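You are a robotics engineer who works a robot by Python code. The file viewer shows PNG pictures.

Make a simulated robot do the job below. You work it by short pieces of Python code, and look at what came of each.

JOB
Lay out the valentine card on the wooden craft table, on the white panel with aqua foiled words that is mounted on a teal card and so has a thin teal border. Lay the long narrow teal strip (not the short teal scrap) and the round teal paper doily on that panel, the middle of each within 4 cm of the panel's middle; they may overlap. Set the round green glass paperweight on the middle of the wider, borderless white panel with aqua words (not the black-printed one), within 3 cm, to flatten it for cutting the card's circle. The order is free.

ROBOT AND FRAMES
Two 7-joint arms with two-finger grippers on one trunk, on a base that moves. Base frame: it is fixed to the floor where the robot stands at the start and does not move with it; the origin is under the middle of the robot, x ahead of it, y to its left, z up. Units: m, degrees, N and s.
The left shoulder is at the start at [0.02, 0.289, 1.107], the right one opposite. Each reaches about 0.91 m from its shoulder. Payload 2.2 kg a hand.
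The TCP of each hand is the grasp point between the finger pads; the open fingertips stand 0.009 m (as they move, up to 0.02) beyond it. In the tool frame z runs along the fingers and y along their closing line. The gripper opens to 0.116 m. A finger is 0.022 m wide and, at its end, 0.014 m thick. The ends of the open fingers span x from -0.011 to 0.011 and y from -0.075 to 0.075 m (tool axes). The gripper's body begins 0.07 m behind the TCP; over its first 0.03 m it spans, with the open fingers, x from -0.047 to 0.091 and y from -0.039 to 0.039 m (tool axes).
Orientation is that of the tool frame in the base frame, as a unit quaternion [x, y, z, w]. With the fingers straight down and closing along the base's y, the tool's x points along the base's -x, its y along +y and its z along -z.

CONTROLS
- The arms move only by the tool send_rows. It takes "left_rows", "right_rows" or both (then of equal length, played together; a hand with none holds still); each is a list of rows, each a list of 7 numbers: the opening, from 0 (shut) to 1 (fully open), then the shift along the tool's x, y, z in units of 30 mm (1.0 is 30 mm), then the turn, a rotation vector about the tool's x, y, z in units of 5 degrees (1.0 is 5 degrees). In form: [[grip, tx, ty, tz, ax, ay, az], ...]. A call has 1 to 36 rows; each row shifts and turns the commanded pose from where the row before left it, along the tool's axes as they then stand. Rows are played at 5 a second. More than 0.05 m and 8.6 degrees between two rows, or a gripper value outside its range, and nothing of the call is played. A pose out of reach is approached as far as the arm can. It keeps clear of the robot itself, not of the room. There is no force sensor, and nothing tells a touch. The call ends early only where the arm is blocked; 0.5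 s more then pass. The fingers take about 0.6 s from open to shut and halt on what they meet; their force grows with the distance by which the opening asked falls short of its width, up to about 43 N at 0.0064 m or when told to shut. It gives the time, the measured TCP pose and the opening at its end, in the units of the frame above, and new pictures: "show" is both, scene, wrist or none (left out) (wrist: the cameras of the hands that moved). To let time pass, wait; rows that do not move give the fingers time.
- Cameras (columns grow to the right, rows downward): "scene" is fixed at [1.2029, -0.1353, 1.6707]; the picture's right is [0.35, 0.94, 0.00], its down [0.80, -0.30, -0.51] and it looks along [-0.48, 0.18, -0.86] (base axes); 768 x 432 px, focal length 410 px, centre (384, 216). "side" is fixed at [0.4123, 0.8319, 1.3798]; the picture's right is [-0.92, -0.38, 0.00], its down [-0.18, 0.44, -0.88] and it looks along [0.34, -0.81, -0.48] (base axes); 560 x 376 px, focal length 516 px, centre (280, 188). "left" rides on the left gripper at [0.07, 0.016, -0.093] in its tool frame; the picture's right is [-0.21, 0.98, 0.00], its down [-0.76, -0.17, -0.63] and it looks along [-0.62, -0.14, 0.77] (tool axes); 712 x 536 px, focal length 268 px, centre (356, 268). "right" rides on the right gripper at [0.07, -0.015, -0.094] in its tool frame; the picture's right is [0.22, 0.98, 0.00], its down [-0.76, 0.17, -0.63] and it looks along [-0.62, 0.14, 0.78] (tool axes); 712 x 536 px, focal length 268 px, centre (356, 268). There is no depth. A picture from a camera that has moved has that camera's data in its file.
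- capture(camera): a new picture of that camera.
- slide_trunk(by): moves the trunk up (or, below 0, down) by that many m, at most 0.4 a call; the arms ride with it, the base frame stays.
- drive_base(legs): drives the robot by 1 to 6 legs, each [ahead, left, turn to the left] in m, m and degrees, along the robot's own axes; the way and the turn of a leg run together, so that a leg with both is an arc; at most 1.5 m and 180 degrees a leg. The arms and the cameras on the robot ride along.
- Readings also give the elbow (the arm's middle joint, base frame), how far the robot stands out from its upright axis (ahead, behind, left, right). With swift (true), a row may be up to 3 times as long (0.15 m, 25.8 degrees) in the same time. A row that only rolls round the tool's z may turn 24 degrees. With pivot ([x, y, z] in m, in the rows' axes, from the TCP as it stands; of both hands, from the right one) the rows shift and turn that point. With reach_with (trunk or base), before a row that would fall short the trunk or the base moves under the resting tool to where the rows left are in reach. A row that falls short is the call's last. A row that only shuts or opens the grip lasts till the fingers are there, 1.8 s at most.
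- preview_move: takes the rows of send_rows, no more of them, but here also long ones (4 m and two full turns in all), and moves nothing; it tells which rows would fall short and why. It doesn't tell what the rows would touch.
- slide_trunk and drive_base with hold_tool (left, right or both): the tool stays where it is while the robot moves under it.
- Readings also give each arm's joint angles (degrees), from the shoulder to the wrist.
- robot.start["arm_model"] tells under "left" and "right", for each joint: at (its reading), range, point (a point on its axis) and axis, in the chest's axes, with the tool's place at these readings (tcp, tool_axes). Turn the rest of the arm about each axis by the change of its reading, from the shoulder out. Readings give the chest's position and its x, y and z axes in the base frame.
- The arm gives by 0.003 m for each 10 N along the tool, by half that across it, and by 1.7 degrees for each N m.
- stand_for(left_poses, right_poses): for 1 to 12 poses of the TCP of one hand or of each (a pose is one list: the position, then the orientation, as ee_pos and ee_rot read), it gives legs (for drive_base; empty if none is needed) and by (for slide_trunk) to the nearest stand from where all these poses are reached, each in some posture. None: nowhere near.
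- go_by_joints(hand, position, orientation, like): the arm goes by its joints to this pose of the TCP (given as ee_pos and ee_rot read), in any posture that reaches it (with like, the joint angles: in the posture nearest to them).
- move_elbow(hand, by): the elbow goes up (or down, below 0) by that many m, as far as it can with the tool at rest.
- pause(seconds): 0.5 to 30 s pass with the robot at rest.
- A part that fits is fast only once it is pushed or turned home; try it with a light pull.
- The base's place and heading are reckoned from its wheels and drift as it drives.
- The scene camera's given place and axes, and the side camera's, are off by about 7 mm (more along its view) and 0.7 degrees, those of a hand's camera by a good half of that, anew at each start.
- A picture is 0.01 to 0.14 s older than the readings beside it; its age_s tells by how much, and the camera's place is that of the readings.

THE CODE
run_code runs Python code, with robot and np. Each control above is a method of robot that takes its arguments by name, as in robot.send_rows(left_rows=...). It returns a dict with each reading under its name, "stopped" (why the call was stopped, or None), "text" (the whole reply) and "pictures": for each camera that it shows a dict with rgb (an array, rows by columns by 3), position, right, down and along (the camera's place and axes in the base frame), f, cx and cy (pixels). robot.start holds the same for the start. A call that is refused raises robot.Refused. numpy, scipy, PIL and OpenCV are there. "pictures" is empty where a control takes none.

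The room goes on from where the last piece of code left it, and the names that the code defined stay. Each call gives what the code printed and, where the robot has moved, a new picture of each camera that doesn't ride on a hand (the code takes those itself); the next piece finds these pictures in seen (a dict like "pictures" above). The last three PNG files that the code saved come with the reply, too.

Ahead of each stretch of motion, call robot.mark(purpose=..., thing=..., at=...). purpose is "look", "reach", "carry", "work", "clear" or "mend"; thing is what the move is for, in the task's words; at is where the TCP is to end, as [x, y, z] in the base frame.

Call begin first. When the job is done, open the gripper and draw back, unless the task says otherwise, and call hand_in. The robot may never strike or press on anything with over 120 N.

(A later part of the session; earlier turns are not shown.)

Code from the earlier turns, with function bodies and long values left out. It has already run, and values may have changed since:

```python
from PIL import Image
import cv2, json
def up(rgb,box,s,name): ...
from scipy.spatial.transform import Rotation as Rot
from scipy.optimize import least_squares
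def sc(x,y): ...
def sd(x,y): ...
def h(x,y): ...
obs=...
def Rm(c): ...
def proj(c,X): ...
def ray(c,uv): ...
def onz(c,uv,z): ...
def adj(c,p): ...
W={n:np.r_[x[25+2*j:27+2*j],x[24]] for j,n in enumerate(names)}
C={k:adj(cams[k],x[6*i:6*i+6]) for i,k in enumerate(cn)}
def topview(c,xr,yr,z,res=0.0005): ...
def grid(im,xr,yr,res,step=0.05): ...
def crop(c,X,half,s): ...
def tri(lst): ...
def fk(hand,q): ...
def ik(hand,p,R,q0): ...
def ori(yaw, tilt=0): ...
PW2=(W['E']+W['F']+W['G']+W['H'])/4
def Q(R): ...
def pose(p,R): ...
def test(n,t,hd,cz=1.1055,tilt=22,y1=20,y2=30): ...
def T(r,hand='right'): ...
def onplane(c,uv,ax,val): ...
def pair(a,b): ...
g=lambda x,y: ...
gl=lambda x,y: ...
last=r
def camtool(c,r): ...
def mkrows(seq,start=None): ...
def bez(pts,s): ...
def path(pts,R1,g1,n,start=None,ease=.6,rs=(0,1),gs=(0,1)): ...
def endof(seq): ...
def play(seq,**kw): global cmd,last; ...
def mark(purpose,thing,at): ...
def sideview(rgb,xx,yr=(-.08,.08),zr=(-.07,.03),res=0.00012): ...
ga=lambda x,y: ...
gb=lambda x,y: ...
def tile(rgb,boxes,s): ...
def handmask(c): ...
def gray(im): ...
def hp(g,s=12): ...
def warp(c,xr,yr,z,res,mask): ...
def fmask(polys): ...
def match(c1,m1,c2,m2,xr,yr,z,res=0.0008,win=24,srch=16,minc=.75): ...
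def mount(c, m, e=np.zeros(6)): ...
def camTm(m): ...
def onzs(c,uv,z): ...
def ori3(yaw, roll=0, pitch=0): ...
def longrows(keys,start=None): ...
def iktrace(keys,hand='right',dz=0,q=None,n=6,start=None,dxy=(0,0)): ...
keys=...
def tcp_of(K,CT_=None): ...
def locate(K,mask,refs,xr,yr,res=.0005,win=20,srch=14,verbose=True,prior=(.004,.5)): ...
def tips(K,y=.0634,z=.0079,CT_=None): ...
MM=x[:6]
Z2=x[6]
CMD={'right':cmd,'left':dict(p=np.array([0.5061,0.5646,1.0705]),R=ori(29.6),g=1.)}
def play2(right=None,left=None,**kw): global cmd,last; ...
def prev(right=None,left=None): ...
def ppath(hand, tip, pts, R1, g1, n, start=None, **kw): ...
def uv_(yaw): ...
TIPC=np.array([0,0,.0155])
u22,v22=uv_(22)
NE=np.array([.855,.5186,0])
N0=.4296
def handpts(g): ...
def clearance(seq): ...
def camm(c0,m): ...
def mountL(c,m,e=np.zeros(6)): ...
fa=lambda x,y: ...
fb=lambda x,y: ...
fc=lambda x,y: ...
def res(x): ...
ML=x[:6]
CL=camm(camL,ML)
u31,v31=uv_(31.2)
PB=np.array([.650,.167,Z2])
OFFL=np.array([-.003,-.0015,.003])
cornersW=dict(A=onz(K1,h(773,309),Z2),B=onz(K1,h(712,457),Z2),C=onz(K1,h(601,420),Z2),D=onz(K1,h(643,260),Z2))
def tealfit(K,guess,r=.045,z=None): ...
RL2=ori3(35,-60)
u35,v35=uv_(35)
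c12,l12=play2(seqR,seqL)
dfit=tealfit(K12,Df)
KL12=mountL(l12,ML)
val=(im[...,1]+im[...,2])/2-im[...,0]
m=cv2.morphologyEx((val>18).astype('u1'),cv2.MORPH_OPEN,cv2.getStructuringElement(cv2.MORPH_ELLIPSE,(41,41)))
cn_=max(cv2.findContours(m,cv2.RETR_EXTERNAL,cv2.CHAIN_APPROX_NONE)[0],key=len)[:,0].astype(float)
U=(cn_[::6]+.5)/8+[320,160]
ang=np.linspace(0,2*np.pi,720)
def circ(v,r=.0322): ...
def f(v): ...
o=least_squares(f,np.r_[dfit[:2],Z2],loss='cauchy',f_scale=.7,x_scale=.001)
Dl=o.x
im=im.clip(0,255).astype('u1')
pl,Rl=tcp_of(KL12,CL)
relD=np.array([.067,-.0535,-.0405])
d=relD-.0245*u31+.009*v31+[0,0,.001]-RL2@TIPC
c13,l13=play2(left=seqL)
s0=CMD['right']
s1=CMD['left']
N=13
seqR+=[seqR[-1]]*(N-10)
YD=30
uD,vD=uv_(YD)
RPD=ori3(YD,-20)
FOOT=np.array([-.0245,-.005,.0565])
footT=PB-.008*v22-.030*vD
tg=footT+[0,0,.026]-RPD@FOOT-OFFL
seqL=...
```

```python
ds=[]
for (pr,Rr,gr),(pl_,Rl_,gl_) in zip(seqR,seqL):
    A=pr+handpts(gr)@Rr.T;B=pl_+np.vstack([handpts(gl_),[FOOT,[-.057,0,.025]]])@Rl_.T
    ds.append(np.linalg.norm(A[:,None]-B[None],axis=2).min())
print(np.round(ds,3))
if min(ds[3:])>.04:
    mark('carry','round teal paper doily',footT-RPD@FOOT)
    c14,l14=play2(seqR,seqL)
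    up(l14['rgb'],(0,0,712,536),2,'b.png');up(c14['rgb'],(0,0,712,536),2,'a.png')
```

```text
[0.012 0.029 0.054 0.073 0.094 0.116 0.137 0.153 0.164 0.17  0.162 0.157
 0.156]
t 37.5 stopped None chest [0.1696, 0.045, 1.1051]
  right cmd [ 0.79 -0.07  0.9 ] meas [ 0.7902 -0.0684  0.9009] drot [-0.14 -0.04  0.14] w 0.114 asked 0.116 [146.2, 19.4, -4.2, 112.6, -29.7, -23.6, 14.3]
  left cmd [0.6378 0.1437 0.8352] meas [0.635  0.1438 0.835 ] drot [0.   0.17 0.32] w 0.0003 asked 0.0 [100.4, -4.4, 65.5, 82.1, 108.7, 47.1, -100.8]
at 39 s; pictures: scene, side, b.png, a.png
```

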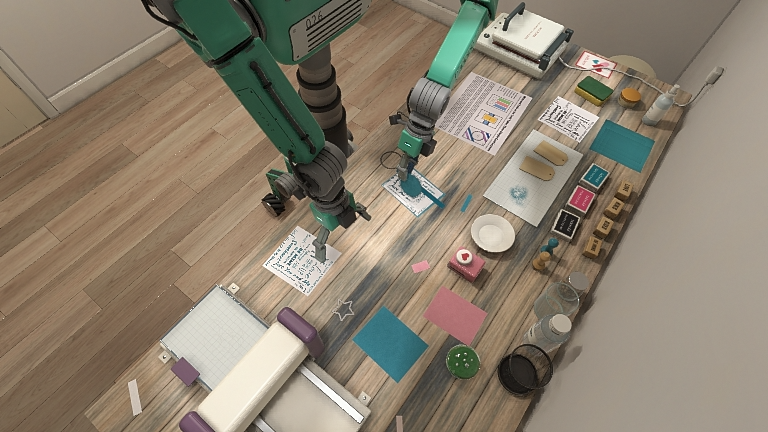

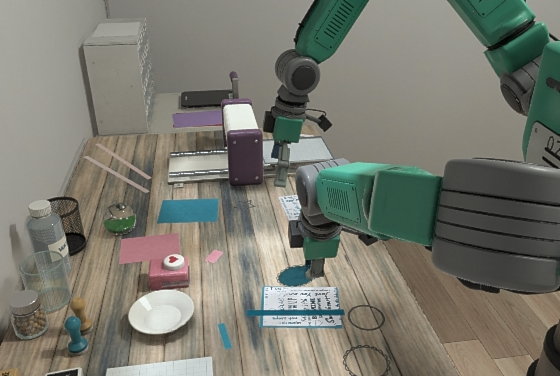

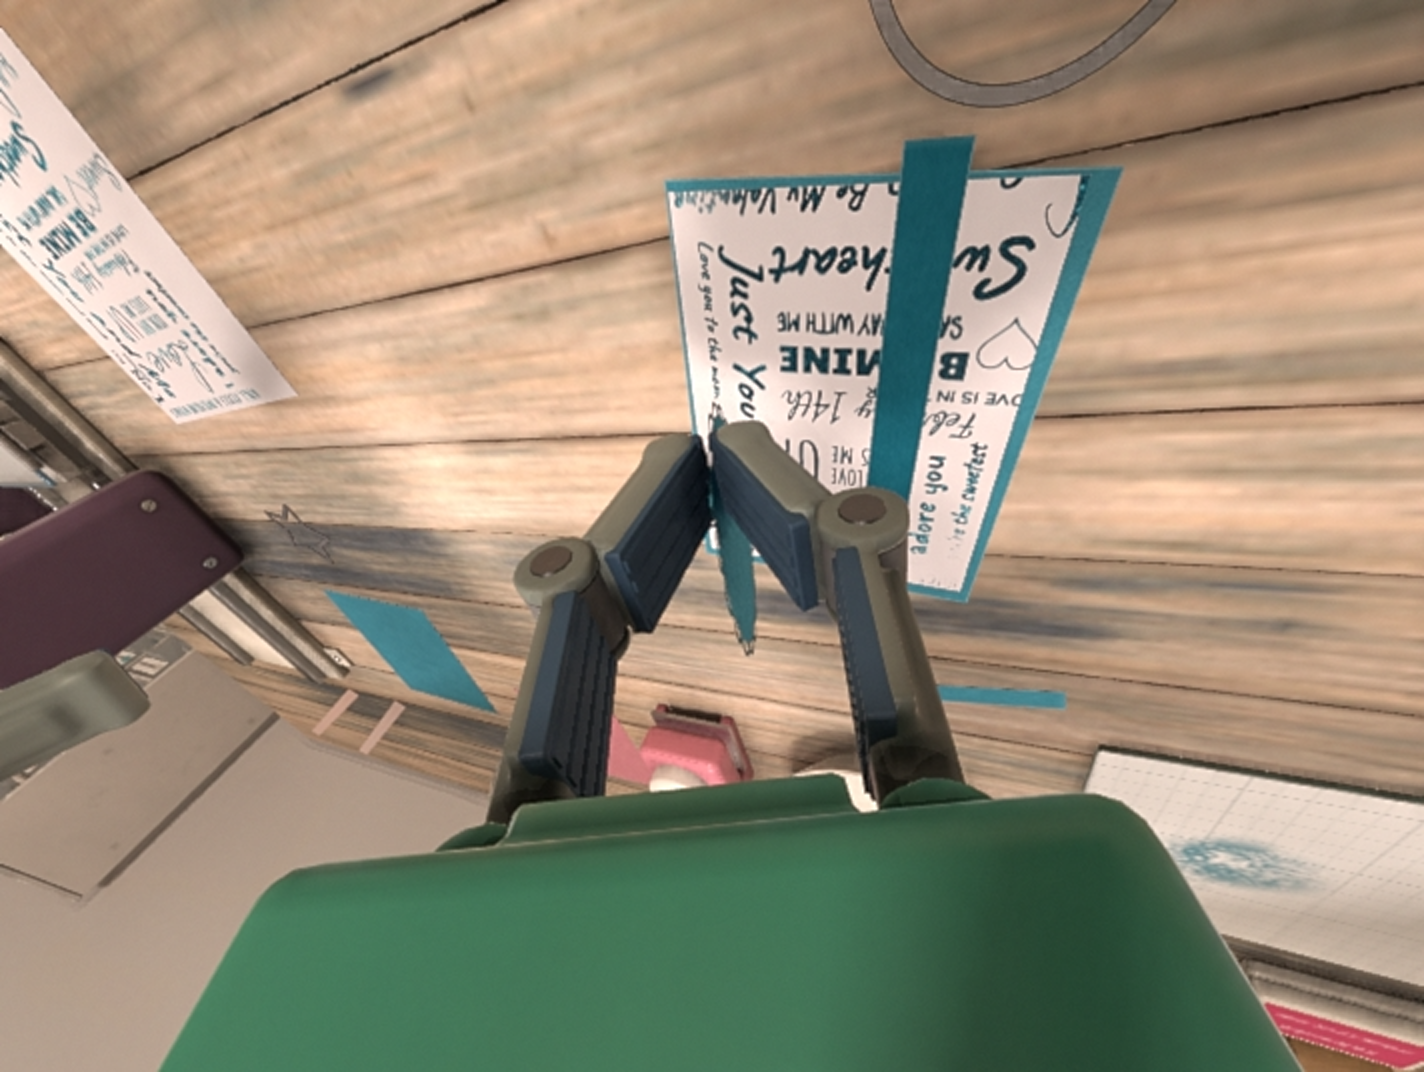

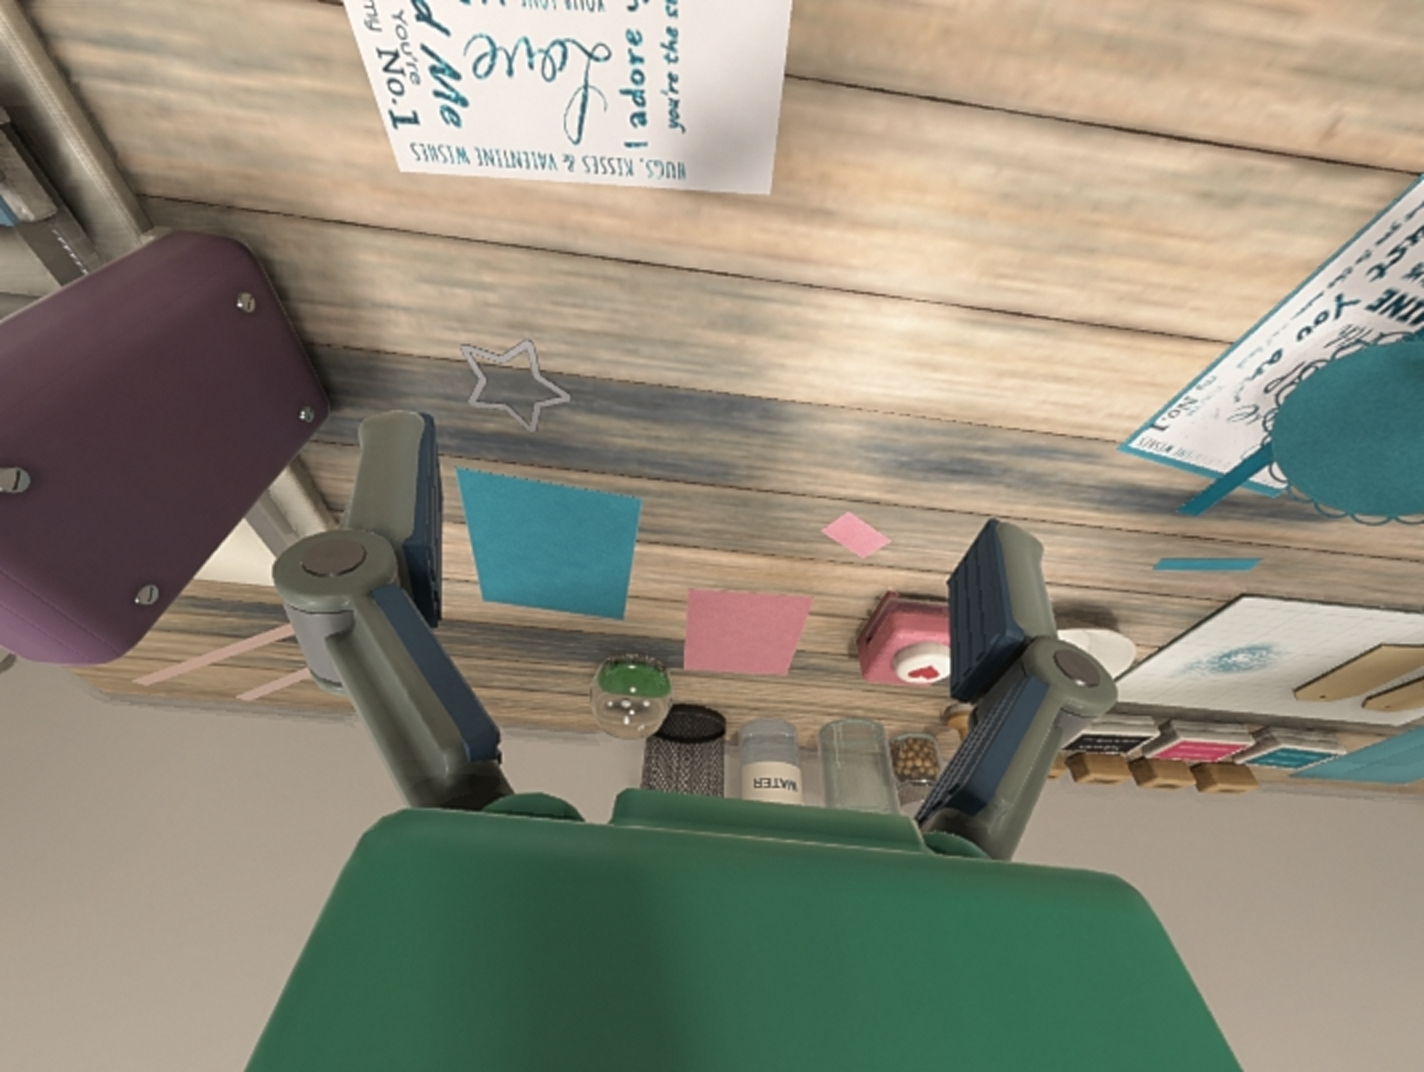

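```python
K14=mount(c14,MM);KL14=mountL(l14,ML)
for n,uv in dict(A=(1123,167),D=(666,181),B=(968,602)).items(): print(n,onz(KL14,h(*uv),Z2).round(4),cornersW[n].round(4))
for n,uv in dict(C=(1117,449)).items(): print('right',n,onz(K14,h(*uv),Z2).round(4),cornersW[n].round(4))
pl,Rl=tcp_of(KL14,CL);print(pl,pl-CMD['left']['p'])
rim=np.array([h(*u) for u in [(1271,430),(1285,392),(1320,360),(1370,341),(1280,468),(1310,498),(1360,515),(1410,517)]])
rimL=np.array([h(*u) for u in [(748,641),(727,590),(756,590)]])
def disc(v,r=.0322):
    e1=np.array([1.,0,0]);e2=np.array([0,np.sin(v[2]),np.cos(v[2])])
    cc=TIPC+v[0]*e1+v[1]*e2
    return pl+(cc+r*(np.cos(ang)[:,None]*e1+np.sin(ang)[:,None]*e2))@Rl.T,pl+Rl@cc
def f(v):
    X,_=disc(v);a=proj(K14,X);b=proj(KL14,X)
    return np.r_[np.linalg.norm(rim[:,None]-a[None],axis=2).min(1),np.linalg.norm(rimL[:,None]-b[None],axis=2).min(1)]
o=least_squares(f,[-.0245,.009,0.],x_scale=[.001,.001,.02],diff_step=None);print(o.x[:2],np.degrees(o.x[2]),o.fun.round(1))
X,cc=disc(o.x);footN=X[X[:,2].argmin()];print('centre',cc,'foot',footN,'height',footN[2]-Z2,'target',footT)
up(c14['rgb'],(550,140,712,290),6,'a.png');up(seen['side']['rgb'],(230,250,370,340),8,'b.png')
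```

```text
A [0.5646 0.192  0.7608] [0.5635 0.1885 0.7608]
D [0.6039 0.0918 0.7608] [0.6037 0.0914 0.7608]
B [0.6967 0.2447 0.7608] [0.6946 0.2417 0.7608]
right C [0.7325 0.1426 0.7608] [0.7327 0.1423 0.7608]
[0.63670041 0.14389965 0.83717938] [-0.00106752  0.0002437   0.00198054]
[-0.02614427  0.01400141] 3.062677302525144 [0.3 1.7 2.8 2.3 1.6 0.9 0.2 1.9 3.5 0.8 1.9]
centre [0.66404497 0.14869299 0.80921194] foot [0.66872815 0.14058649 0.77839953] height 0.01758322454868977 target [0.66799685 0.13360177 0.76081631]
at 39 s; pictures: a.png, b.png
```

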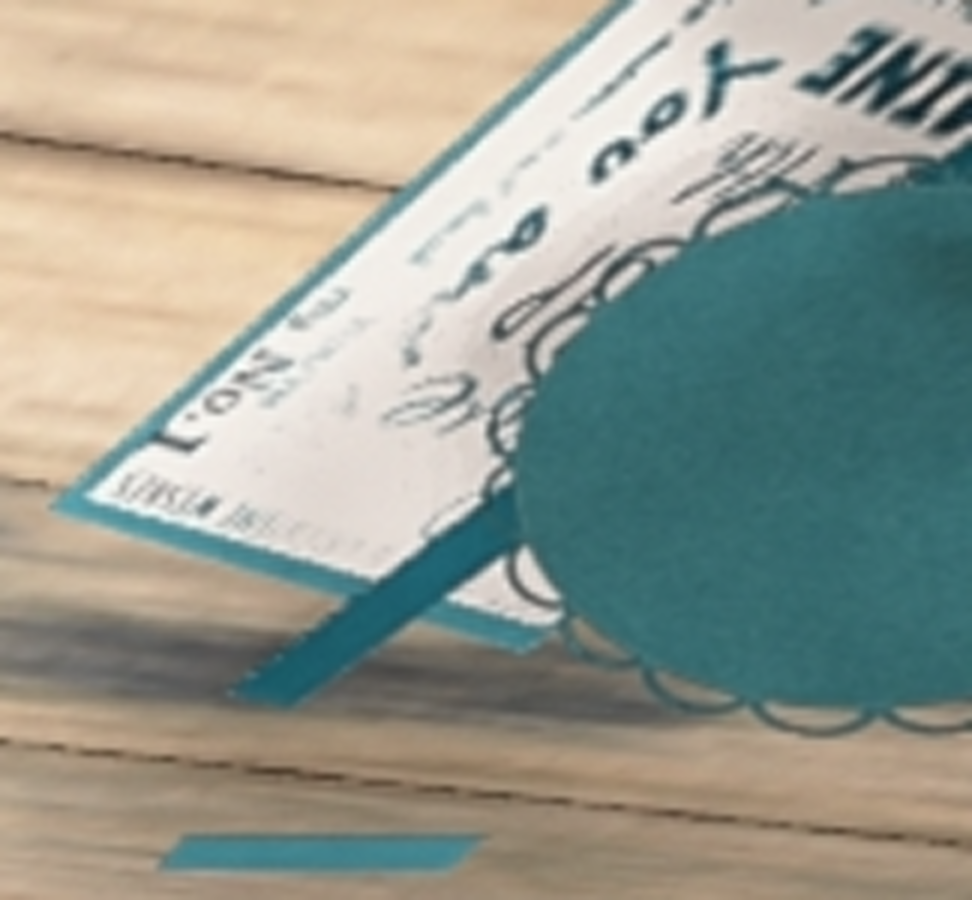

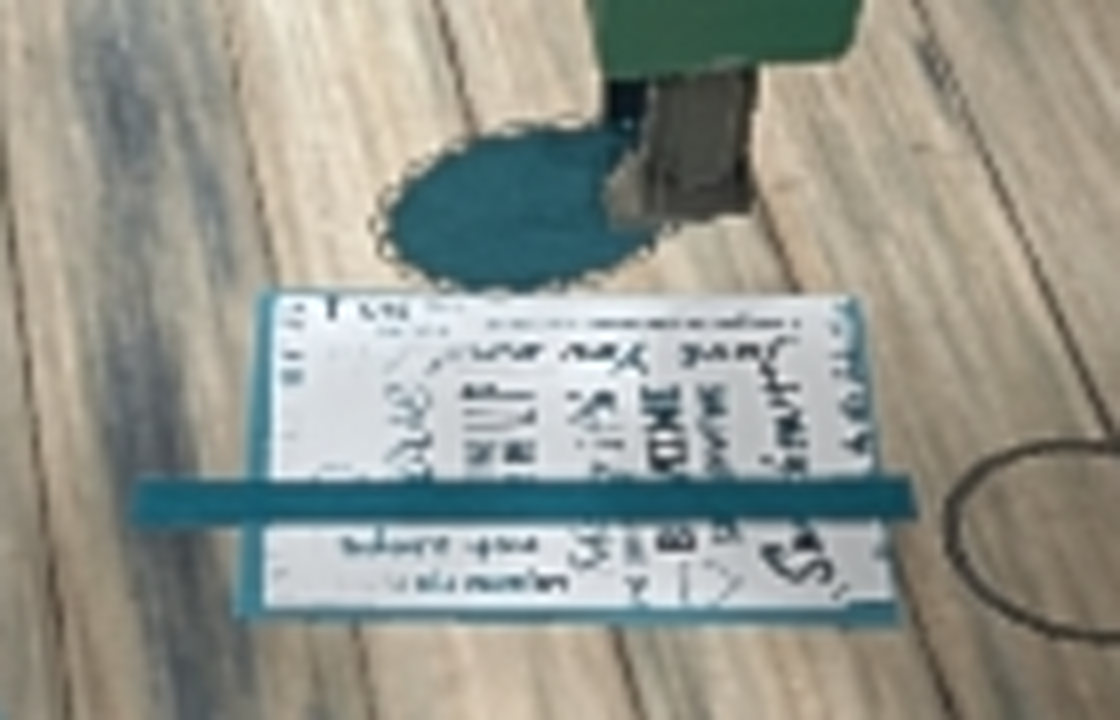

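```python
s1=CMD['left'];FT=Rl.T@(footN-pl);print(FT)
RPD2=ori3(YD,-27)
fc_=s1['p']+s1['R']@FT
goal=fc_+(footT+.001*vD+[0,0,.0025]-footN)
seqL=ppath('left',FT,[goal],RPD2,0.,3,ease=.8)
e=seqL[-1];seqL+=[(e[0],e[1],0.),(e[0],e[1],.9)]
print(clearance(seqL));prev(left=seqL)
mark('carry','round teal paper doily',e[0])
c15,l15=play2(left=seqL)
up(l15['rgb'],(0,0,712,536),2,'b.png');up(c15['rgb'],(550,140,712,290),6,'a.png')
```

```text
[-0.02619101  0.00240359  0.06164163]
[0.05  0.041 0.036 0.036 0.009]
every row is in reach
t 44.9 stopped None chest [0.1696, 0.0452, 1.1051]
  right cmd [ 0.79 -0.07  0.9 ] meas [ 0.7907 -0.0684  0.9009] drot [-0.14 -0.04  0.14] w 0.1145 asked 0.116 [146.1, 19.5, -4.2, 112.5, -29.7, -23.6, 14.2]
  left cmd [0.633  0.1436 0.8174] meas [0.6308 0.1436 0.8203] drot [-0.12  0.24 -0.1 ] w 0.1029 asked 0.1044 [97.7, -1.0, 64.9, 85.9, 105.0, 38.8, -99.4]
at 45 s; pictures: scene, side, b.png, a.png
```

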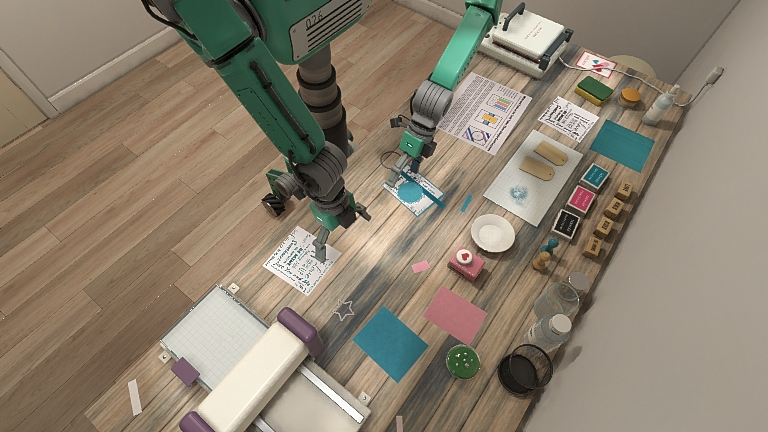

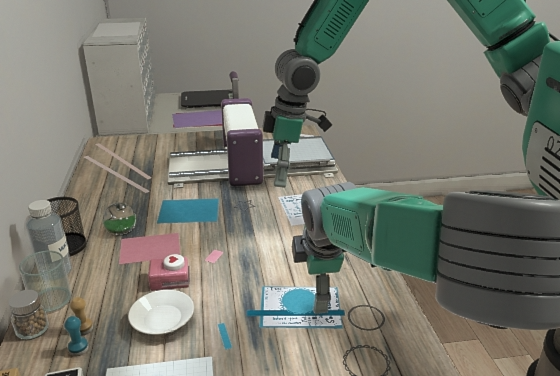

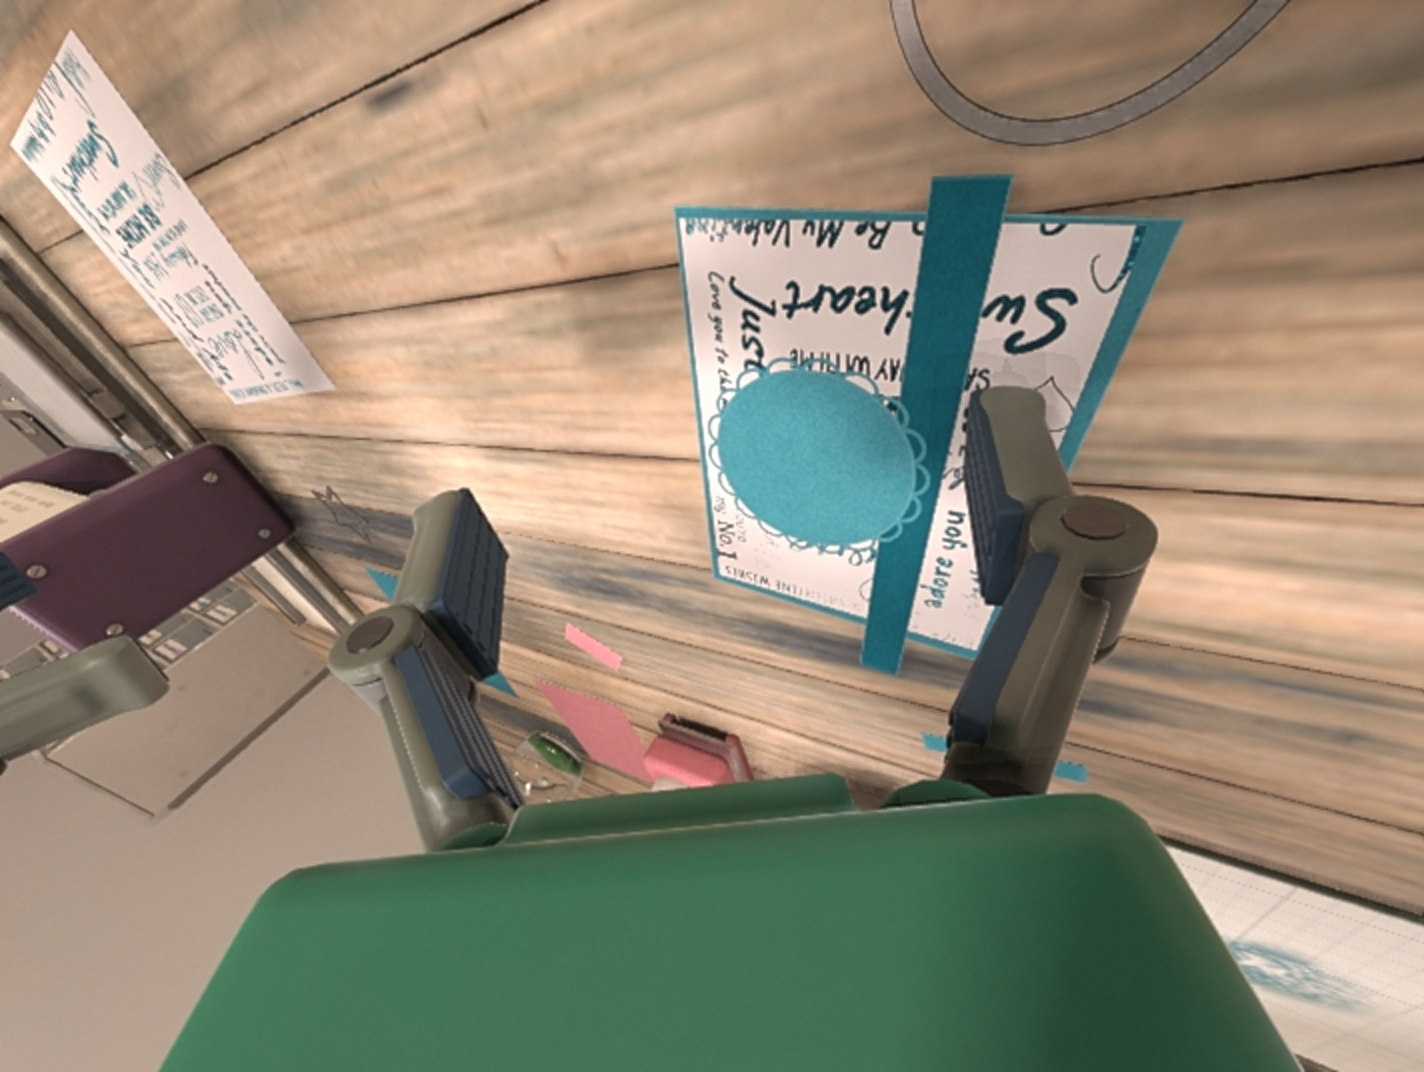

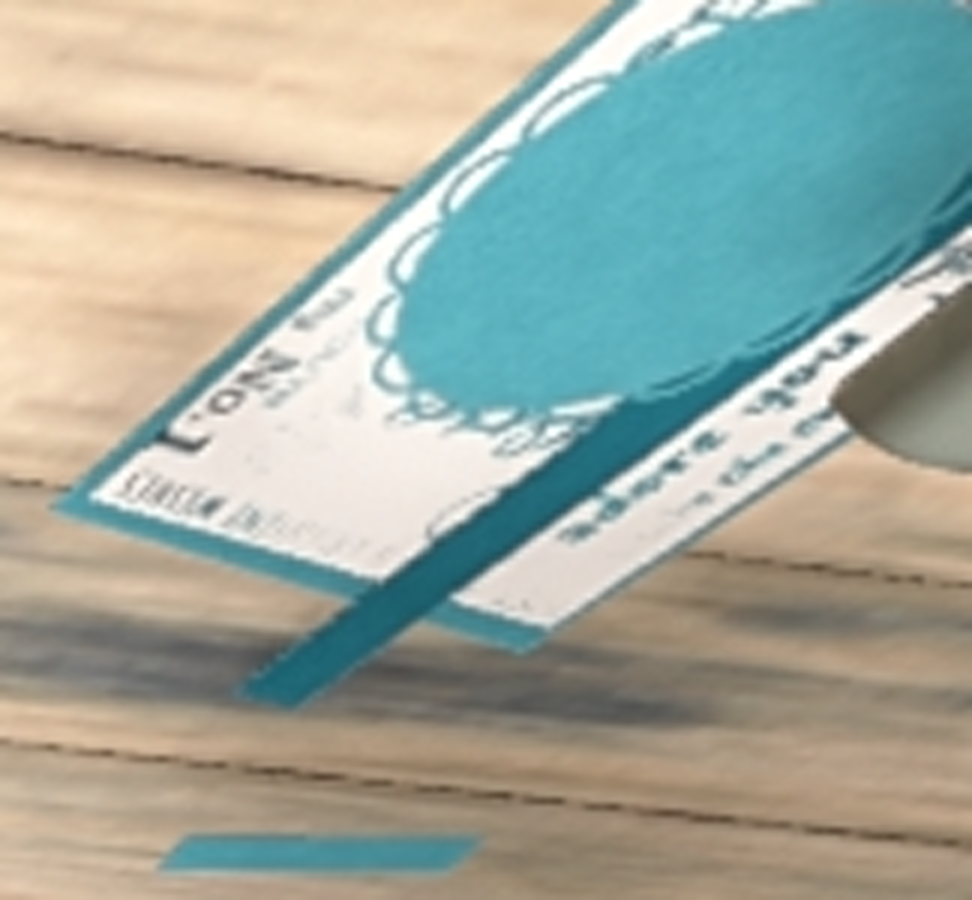

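```python
KL15=mountL(l15,ML)
q4=np.array([onz(KL15,h(*u),Z2) for u in[(1187,220),(675,207),(714,578)]]);pc=(q4[0]+q4[2])/2
s4=np.array([onz(KL15,h(*u),Z2) for u in[(932,177),(1014,175),(898,675),(861,663)]]).mean(0)
rimD=onzs(KL15,[h(*u) for u in[(718,440),(745,385),(800,368),(870,392),(914,470),(895,522),(840,545),(760,520)]],Z2)
dc=least_squares(lambda v:np.linalg.norm(rimD[:,:2]-v[:2],axis=1)-v[2],[.65,.16,.03]).x
print('panel',pc,'strip off',np.linalg.norm(s4-pc),'doily off',np.linalg.norm(dc[:2]-pc[:2]),dc)
s1=CMD['left']
seqL=path([s1['p']+[0,0,.07],s1['p']+[-.06,.06,.12],np.array([.52,.32,.96])],ori3(30,-22),1.,7,start=s1,ease=.65)
prev(left=seqL)
mark('clear','round teal paper doily',seqL[-1][0])
c16,l16=play2(left=seqL);print(last['left_elbow'],last['stands out'])
K16=mount(c16,MM)
up(c16['rgb'],(280,310,370,400),10,'a.png')
PW2=np.array([.743,-.164,Z2]);G=np.array([1.098,.085,Z2+.03])
keys=[(G+[-.035,-.013,.09],ori3(20,0,20),1),(G,ori3(20,0,20),1),(G+[-.02,0,.06],ori3(20,0,20),1),(PW2+[0,0,.07],ori3(45,0,20),1),(PW2+[0,0,.03],ori3(45,0,20),1),(PW2+[0.02,-.02,.14],ori3(45,0,15),1)]
for d in(.085,.10): print(d);iktrace(keys,dxy=(d*.87,d*.494),start=CMD['right'])
```

```text
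panel [0.6497179  0.16730691 0.76081631] strip off 0.020775641291220233 doily off 0.014615488300911694 [0.65628621 0.1542505  0.0332135 ]
Traceback (most recent call last):
  File "code45", line 10, in <module>
    prev(left=seqL)
    ~~~~^^^^^^^^^^^
  File "code26", line 19, in prev
    if left: a['left_rows']=mkrows(left,CMD['left'])
                            ~~~~~~^^^^^^^^^^^^^^^^^^
  File "code12", line 9, in mkrows
    assert np.linalg.norm(d)<0.0499 and np.linalg.norm(w)<8.55,(d,w)
           ^^^^^^^^^^^^^^^^^^^^^^^^^^^^^^^^^^^^^^^^^^^^^^^^^^^
AssertionError: (array([ 0.00334623,  0.03126886, -0.04071919]), array([-9.41690962e-01, -1.16556889e-15,  2.26802477e-15]))
at 45 s; pictures: none, as the robot has not moved
```

```python
seqL=path([s1['p']+[0,0,.07],s1['p']+[-.06,.06,.12],np.array([.52,.32,.96])],ori3(30,-22),1.,8,start=s1,ease=.65)
prev(left=seqL)
mark('clear','round teal paper doily',seqL[-1][0])
c16,l16=play2(left=seqL);print(last['left_elbow'],last['stands out'])
K16=mount(c16,MM)
up(c16['rgb'],(280,310,370,400),10,'a.png')
PW2=np.array([.743,-.164,Z2]);G=np.array([1.098,.085,Z2+.03])
keys=[(G+[-.035,-.013,.09],ori3(20,0,20),1),(G,ori3(20,0,20),1),(G+[-.02,0,.06],ori3(20,0,20),1),(PW2+[0,0,.07],ori3(45,0,20),1),(PW2+[0,0,.03],ori3(45,0,20),1),(PW2+[0.02,-.02,.14],ori3(45,0,15),1)]
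for d in(.085,.10): print(d);iktrace(keys,dxy=(d*.87,d*.494),start=CMD['right'])
```

```text
every row is in reach
t 46.9 stopped None chest [0.1688, 0.0457, 1.1058]
  right cmd [ 0.79 -0.07  0.9 ] meas [ 0.7903 -0.0681  0.9013] drot [-0.14 -0.04  0.14] w 0.1145 asked 0.116 [146.0, 19.8, -4.2, 112.4, -29.7, -23.6, 14.1]
  left cmd [0.52 0.32 0.96] meas [0.5187 0.3185 0.965 ] drot [ 0.1  -0.05  0.01] w 0.1132 asked 0.116 [115.1, 31.0, 68.6, 111.9, 114.0, 53.9, -108.0]
[0.2192, 0.596, 1.2343] [0.521, 0.297, 0.525, 0.481]
0.085
   [117.  17.   8.  62. -23. -36.  12.] 0.0 elbow [ 0.73 -0.08  1.24] wrist [1.   0.05 1.08]
   [ 99.  16.  13.  40. -21. -40.   7.] 0.0 elbow [ 0.75 -0.06  1.13] wrist [1.03 0.06 0.99]
   [111.  16.  10.  54. -22. -38.  11.] 0.0 elbow [ 0.74 -0.07  1.2 ] wrist [1.01 0.06 1.05]
   [150.  30. -32. 138. -48.  14. -10.] 0.0 elbow [ 0.65 -0.24  1.36] wrist [ 0.69 -0.21  1.03]
   [140.  31. -29. 136. -45.  22. -13.] 0.0 elbow [ 0.69 -0.22  1.32] wrist [ 0.69 -0.21  0.99]
   [ 150.    9.  -42.  134. -107.   27.   56.] 0.0 elbow [ 0.61 -0.12  1.4 ] wrist [ 0.73 -0.22  1.1 ]
0.1
   [120.  17.   7.  68. -24. -34.  13.] 0.0 elbow [ 0.74 -0.08  1.25] wrist [1.   0.05 1.08]
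   [102.  16.  12.  48. -22. -36.   9.] 0.0 elbow [ 0.76 -0.06  1.15] wrist [1.03 0.06 0.99]
   [113.  16.   9.  60. -23. -35.  12.] 0.0 elbow [ 0.75 -0.07  1.22] wrist [1.01 0.06 1.05]
   [151.  30. -34. 140. -49.  17. -11.] 0.0 elbow [ 0.66 -0.23  1.36] wrist [ 0.69 -0.21  1.03]
   [140.  31. -31. 138. -46.  24. -13.] 0.0 elbow [ 0.7  -0.22  1.32] wrist [ 0.69 -0.21  0.99]
   [ 153.   11.  -42.  136. -108.   24.   54.] 0.0 elbow [ 0.62 -0.14  1.41] wrist [ 0.73 -0.22  1.1 ]
at 47 s; pictures: scene, side, a.png
```

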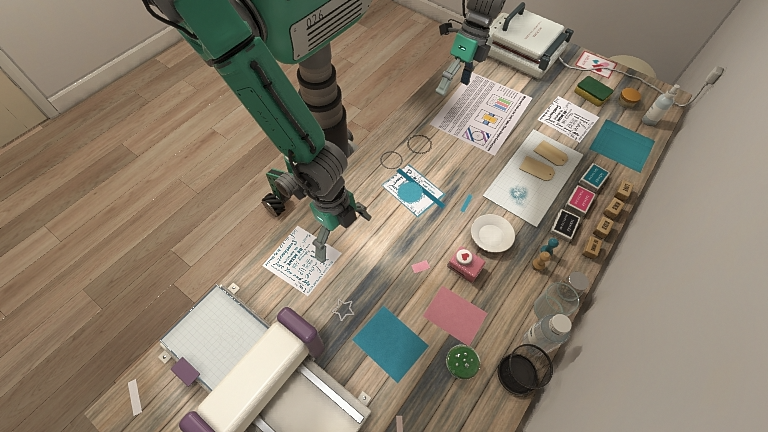

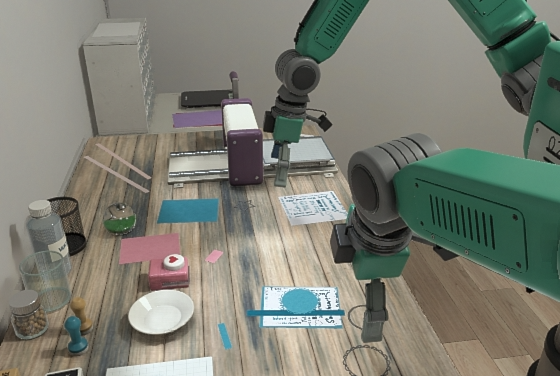

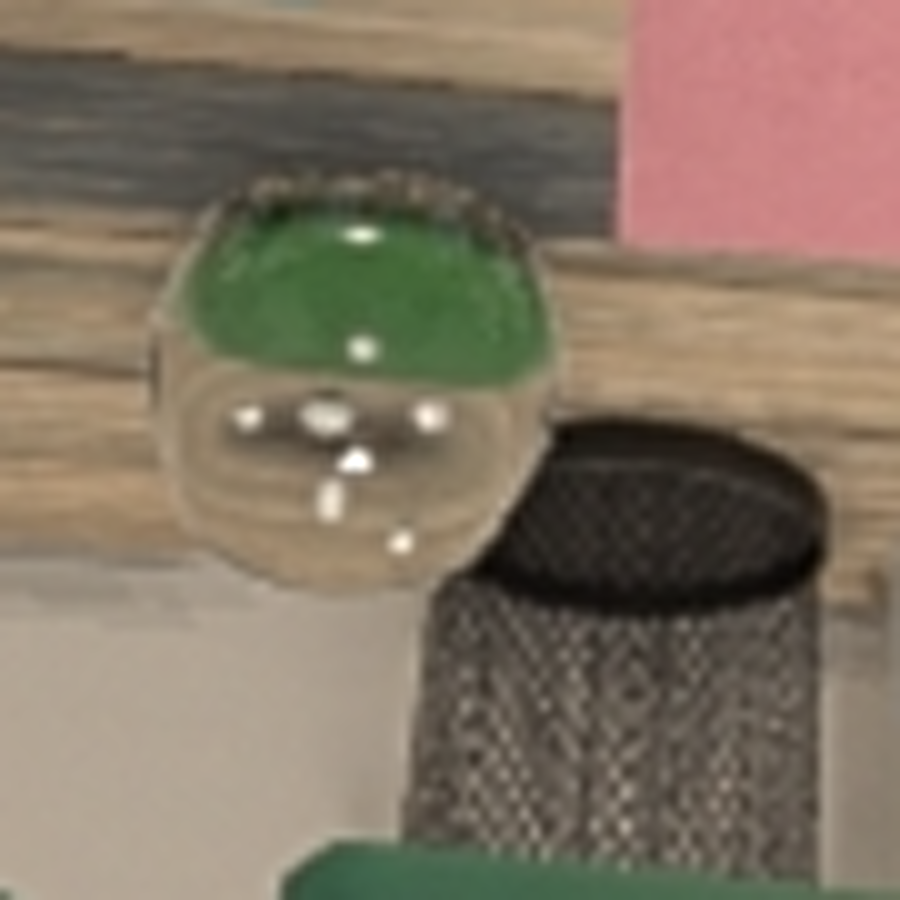

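```python
mark('reach','round green glass paperweight',G)
pb={hn:T(last,hn) for hn in('right','left')};b0=np.array(last['robot x, y, heading'])
r=robot.drive_base(legs=[[0.085,0.,0.]]);print(r['text']);last=r
b1=np.array(r['robot x, y, heading']);print(b0,b1)
for hn in('right','left'):
    p,R=T(r,hn);dyaw=Rot.from_matrix(R@pb[hn][1].T).as_rotvec()[2];print(hn,p-pb[hn][0],np.degrees(dyaw))
    CMD[hn]=dict(p=CMD[hn]['p']+(p-pb[hn][0]),R=Rot.from_rotvec([0,0,dyaw]).as_matrix()@CMD[hn]['R'],g=CMD[hn]['g'])
cmd=CMD['right']
c17=robot.capture(camera='right')['pictures']['right'];K17=mount(c17,MM)
up(c17['rgb'],(0,0,712,536),2,'a.png')
```

```text
time: 48.1
left_ee_pos: [0.5893, 0.3583, 0.9639]
left_ee_rot: [-0.253, 0.948, -0.184, 0.051]
left_width: 0.1132
left_joint angles: [115.2, 30.9, 68.6, 111.9, 114.0, 54.0, -107.8]
left_elbow: [0.2976, 0.6345, 1.2327]
right_ee_pos: [0.8599, -0.027, 0.9017]
right_ee_rot: [-0.223, 0.971, 0.021, 0.086]
right_width: 0.1145
right_joint angles: [146.1, 19.7, -4.3, 112.6, -29.7, -23.5, 14.1]
right_elbow: [0.6485, -0.1581, 1.3734]
trunk travel left (down, up): [-0.249, 0.241]
robot x, y, heading: [0.2381, 0.0866, 29.7]
stands out: [0.519, 0.308, 0.524, 0.481]
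chest position: [0.2401, 0.086, 1.1043]
chest axes: [[0.8694, 0.4942, -0.0028], [-0.4942, 0.8694, 0.0008], [0.0028, 0.0007, 1.0]]
[ 0.1644  0.0446 29.5   ] [ 0.2381  0.0866 29.7   ]
right [0.0696 0.0411 0.0004] -0.002405649729966124
left [ 0.0706  0.0398 -0.0011] -0.0817399964971786
at 48 s; pictures: scene, side, a.png
```

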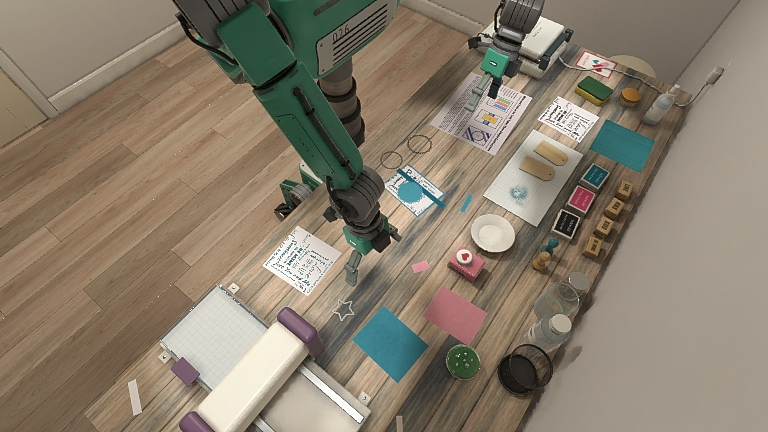

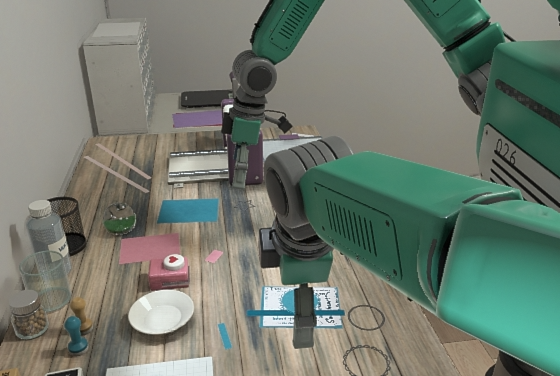

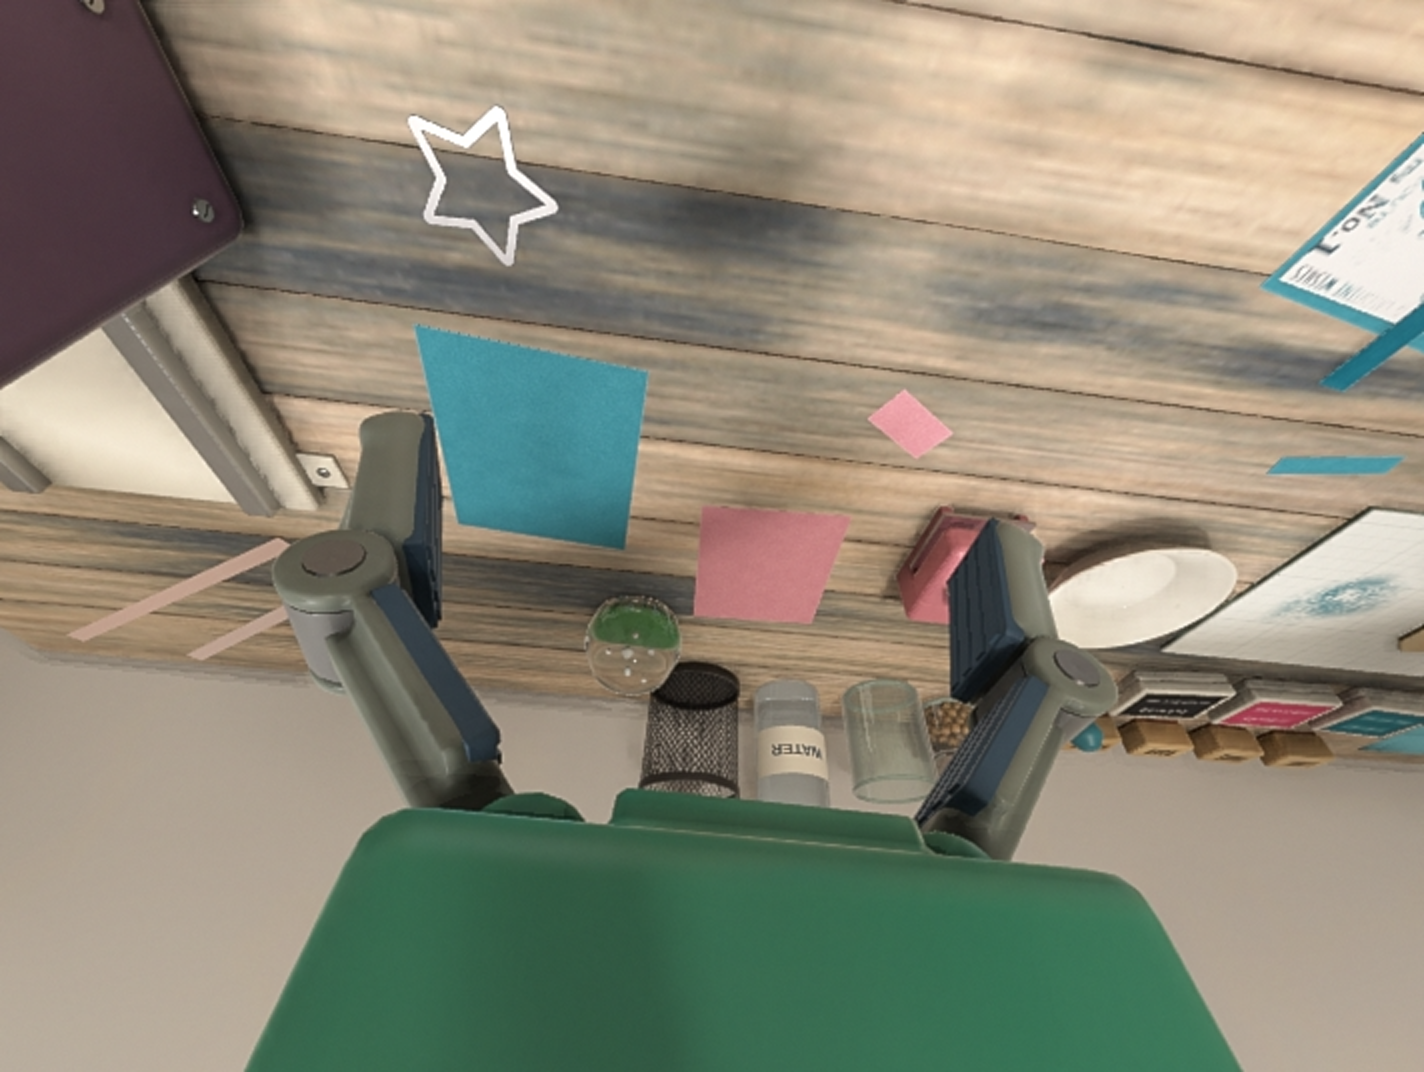

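```python
cur=dict(t4=(416,325),t1=(648,371),t2=(626,549),t3=(459,523),p4=(703,506),p1=(851,517),p2=(811,624),C=(1262,288),m1=(1370,507))
Wc={n:onz(K17,h(*uv),Z2) for n,uv in cur.items()}
for n in Wc: print(n,Wc[n].round(4),(Wc[n]-W[n]).round(4))
sh=Wc['C']-cornersW['C'];print('frame shift',sh)
Wall=dict(Wc);Wall.update({n:cornersW[n]+sh for n in 'ABD'})
Wall['F']=onz(K16,h(771,194),Z2)+sh;Wall['G']=onz(K16,h(401,171),Z2)+sh
def refit(k):
    ns=[n for n in Wall if k in obs[n]]
    f=lambda e:np.r_[((proj(adj(C[k],e),np.array([Wall[n] for n in ns]))-np.array([obs[n][k] for n in ns]))/.5).ravel(),e[:3]/.008,e[3:]/np.radians(.5)]
    o=least_squares(f,np.zeros(6),x_scale=.001);print(k,np.sqrt(np.mean(o.fun**2)));return adj(C[k],o.x)
CS=refit('scene');CSD=refit('side')
X,er=tri([(CS,(437+210/8,336+207/8)),(CSD,(94+205/8,190+228/8)),(K17,h(633,645))]);print(X,X[2]-Z2,er)
print('dia',96/2*((X-K17['position'])@K17['along'])/268)
c4_=np.array([onz(CS,obs[n]['scene'],Z2) for n in 'EFGH']);PW2=c4_.mean(0);print(c4_.round(4),PW2)
G=X.copy()
```

```text
t4 [ 0.9647 -0.1199  0.7608] [-0.0028 -0.0132 -0.0057]
t1 [ 0.9187 -0.0282  0.7608] [-0.0025 -0.0122 -0.0057]
t2 [1.0369 0.0318 0.7608] [-0.0027 -0.0105 -0.0057]
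t3 [ 1.0834 -0.0613  0.7608] [-0.0035 -0.0127 -0.0057]
p4 [0.9731 0.0457 0.7608] [-0.0009 -0.0132 -0.0057]
p1 [0.9237 0.1184 0.7608] [-0.0025 -0.0117 -0.0057]
p2 [1.0214 0.1862 0.7608] [-0.0002 -0.0101 -0.0057]
C [0.7329 0.1397 0.7608] [-0.0005 -0.0092 -0.0057]
m1 [0.7345 0.3288 0.7608] [-0.0004 -0.0079 -0.0057]
frame shift [ 2.66632457e-04 -2.61205667e-03 -1.11022302e-16]
scene 0.713514981276548
side 0.7722278949141221
[1.09819649 0.0792737  0.78628332] 0.02546701242439009 [array([0.13, 0.01]), array([ 0.03, -0.16]), array([ 0.08, -0.24])]
dia 0.06958889564376751
[[ 0.6435 -0.1554  0.7608]
 [ 0.7591 -0.0758  0.7608]
 [ 0.8338 -0.1827  0.7608]
 [ 0.7186 -0.2633  0.7608]] [ 0.73875073 -0.16929374  0.76081631]
at 48 s; pictures: none, as the robot has not moved
```

```python
RG=ori3(20,0,20);G[2]=Z2+.0275
s0=CMD['right'];pre=G-RG@[0,0,.075]-np.array([-.001,0,.002])
seqR=path([pre-RG@[0,0,.05]+[-.04,-.015,0],pre],RG,1.,8,start=s0,ease=.65)
ext=path([G],RG,1.,4,start=endof(seqR));prev(seqR+ext)
print(np.round([p for p,R,g in seqR],3))
c18,l18=play2(right=seqR);K18=mount(c18,MM)
up(c18['rgb'],(156,60,556,400),3,'a.png')
```

```text
every row is in reach
[[ 0.875 -0.021  0.901]
 [ 0.901 -0.009  0.9  ]
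 [ 0.934  0.007  0.899]
 [ 0.97   0.024  0.895]
 [ 1.006  0.041  0.888]
 [ 1.037  0.055  0.878]
 [ 1.061  0.065  0.867]
 [ 1.075  0.071  0.857]]
t 50.1 stopped None chest [0.2428, 0.0877, 1.1054]
  right cmd [1.0751 0.0705 0.8568] meas [1.0737 0.0717 0.8581] drot [-0.31  0.18  0.31] w 0.1145 asked 0.116 [114.1, 17.3, 8.6, 59.0, -21.8, -36.1, 10.4]
  left cmd [0.5906 0.3598 0.9589] meas [0.5888 0.3579 0.9641] drot [-0.01 -0.11 -0.06] w 0.1132 asked 0.116 [115.3, 30.9, 68.6, 112.1, 114.0, 54.0, -107.7]
at 50 s; pictures: scene, side, a.png
```

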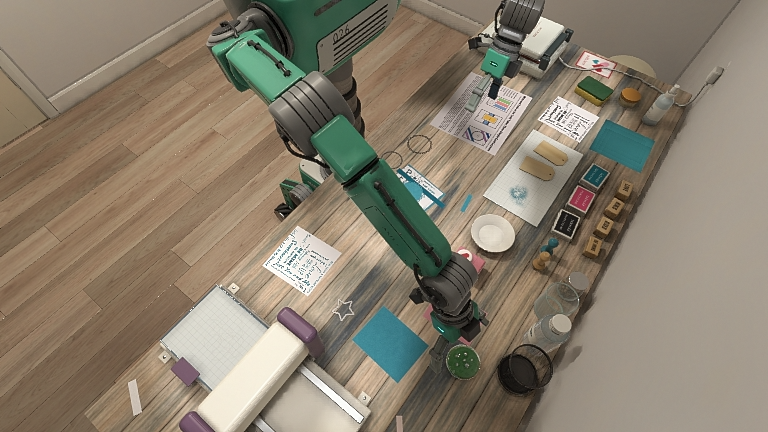

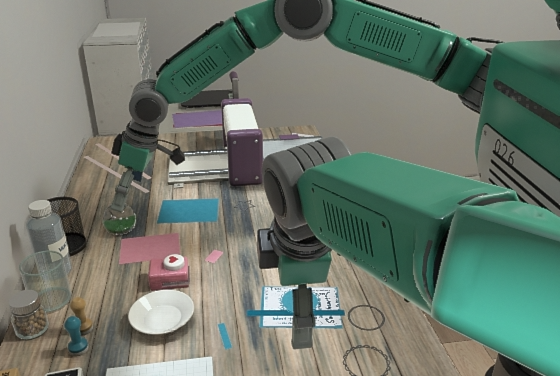

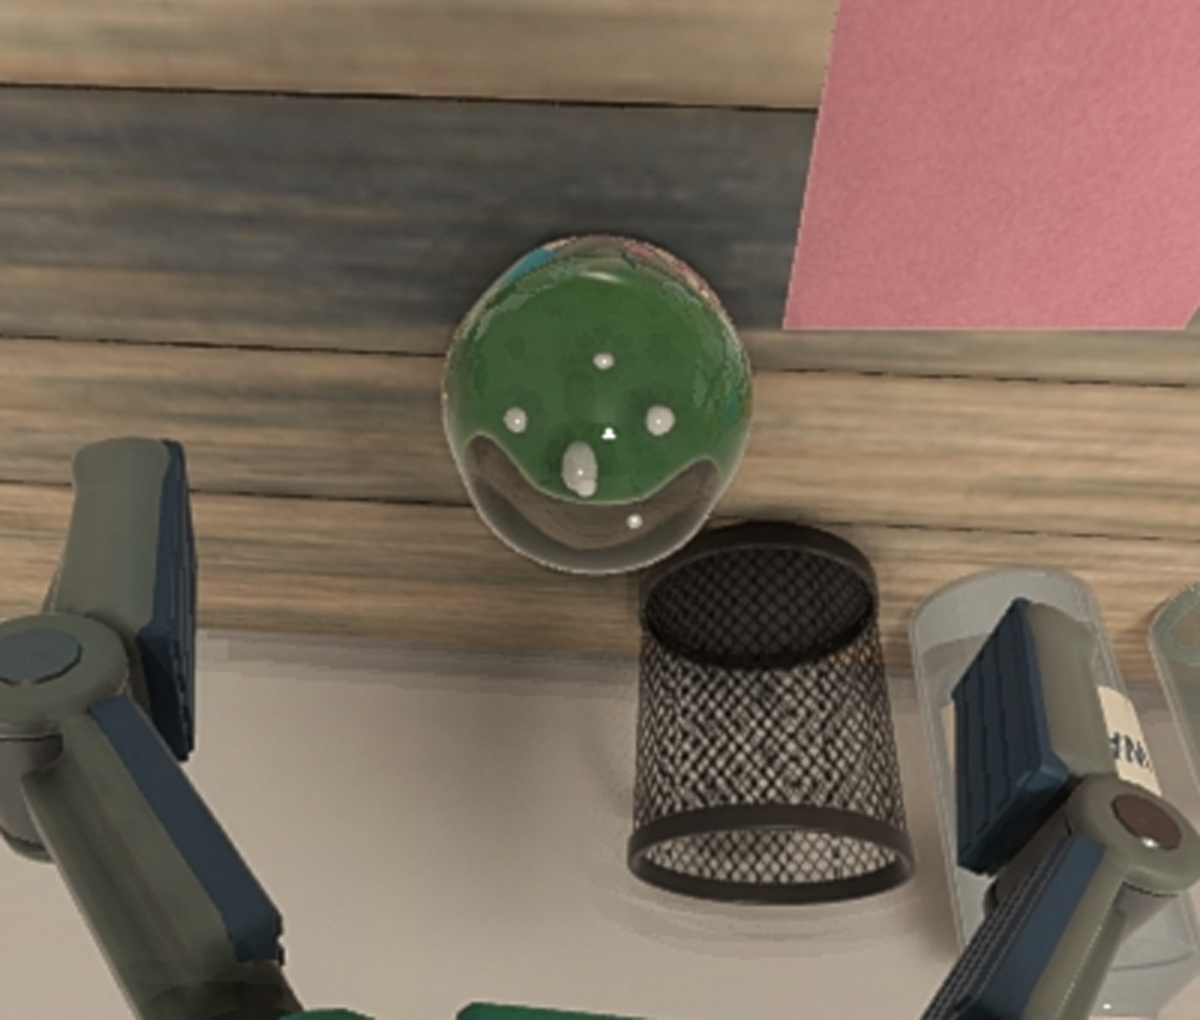

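```python
o18=np.array([(156+x/3,60+y/3) for x,y in[(443,400),(450,350),(478,298),(722,293),(746,350),(753,400),(742,465),(712,520),(660,562),(598,574),(540,562),(490,522),(458,465)]])
b18=np.array([(156+x/3,60+y/3) for x,y in[(600,234),(545,243),(660,246)]])
o16=np.array([(280+x/10,310+y/10) for x,y in[(152,370),(165,460),(215,545),(280,583),(350,595),(430,585),(500,530),(550,440),(563,370),(545,290),(180,280)]])
K16s=dict(K16);K16s['position']=K16['position']+sh
def sil(K,U,v):
    out=[]
    for u in U:
        d=ray(K,u);s=np.array([1,1,v[3]/v[4]]);a=(K['position']-v[:3])*s;dd=d*s;dd/=np.linalg.norm(dd)
        out.append(np.linalg.norm(a-(a@dd)*dd)-v[3])
    return np.array(out)
f=lambda v:np.r_[sil(K18,o18,v)/.0004,sil(K16s,o16,v)/.001,(v[:2]-G[:2])/.002]
o=least_squares(f,np.r_[G,.035,.035],x_scale=.001);v=o.x;print(v.round(4),v[2]-Z2,o.fun.round(1))
print(onzs(K18,b18,Z2)[:,:2]-v[:2])
p,R=tcp_of(K18);print('tcp',p,'ball in tool',R.T@(v[:3]-p))
```

```text
[1.0979 0.0792 0.7854 0.0341 0.039 ] 0.02458148730285903 [ 1.1  1.5  0.   0.8 -0.8 -0.7 -0.4  0.6  1.5  0.3  0.5 -0.8 -1.4 -0.2
 -0.5 -0.7 -1.4 -1.4  0.2  0.4  0.4  0.3 -1.5 -1.3 -0.2 -0. ]
[[-0.02115228 -0.0147769 ]
 [-0.01272576 -0.02364155]
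 [-0.02600484 -0.00255921]]
tcp [1.07313046 0.07193717 0.85687255] ball in tool [ 7.19603684e-05 -2.05576867e-03  7.59221959e-02]
at 50 s; pictures: none, as the robot has not moved
```

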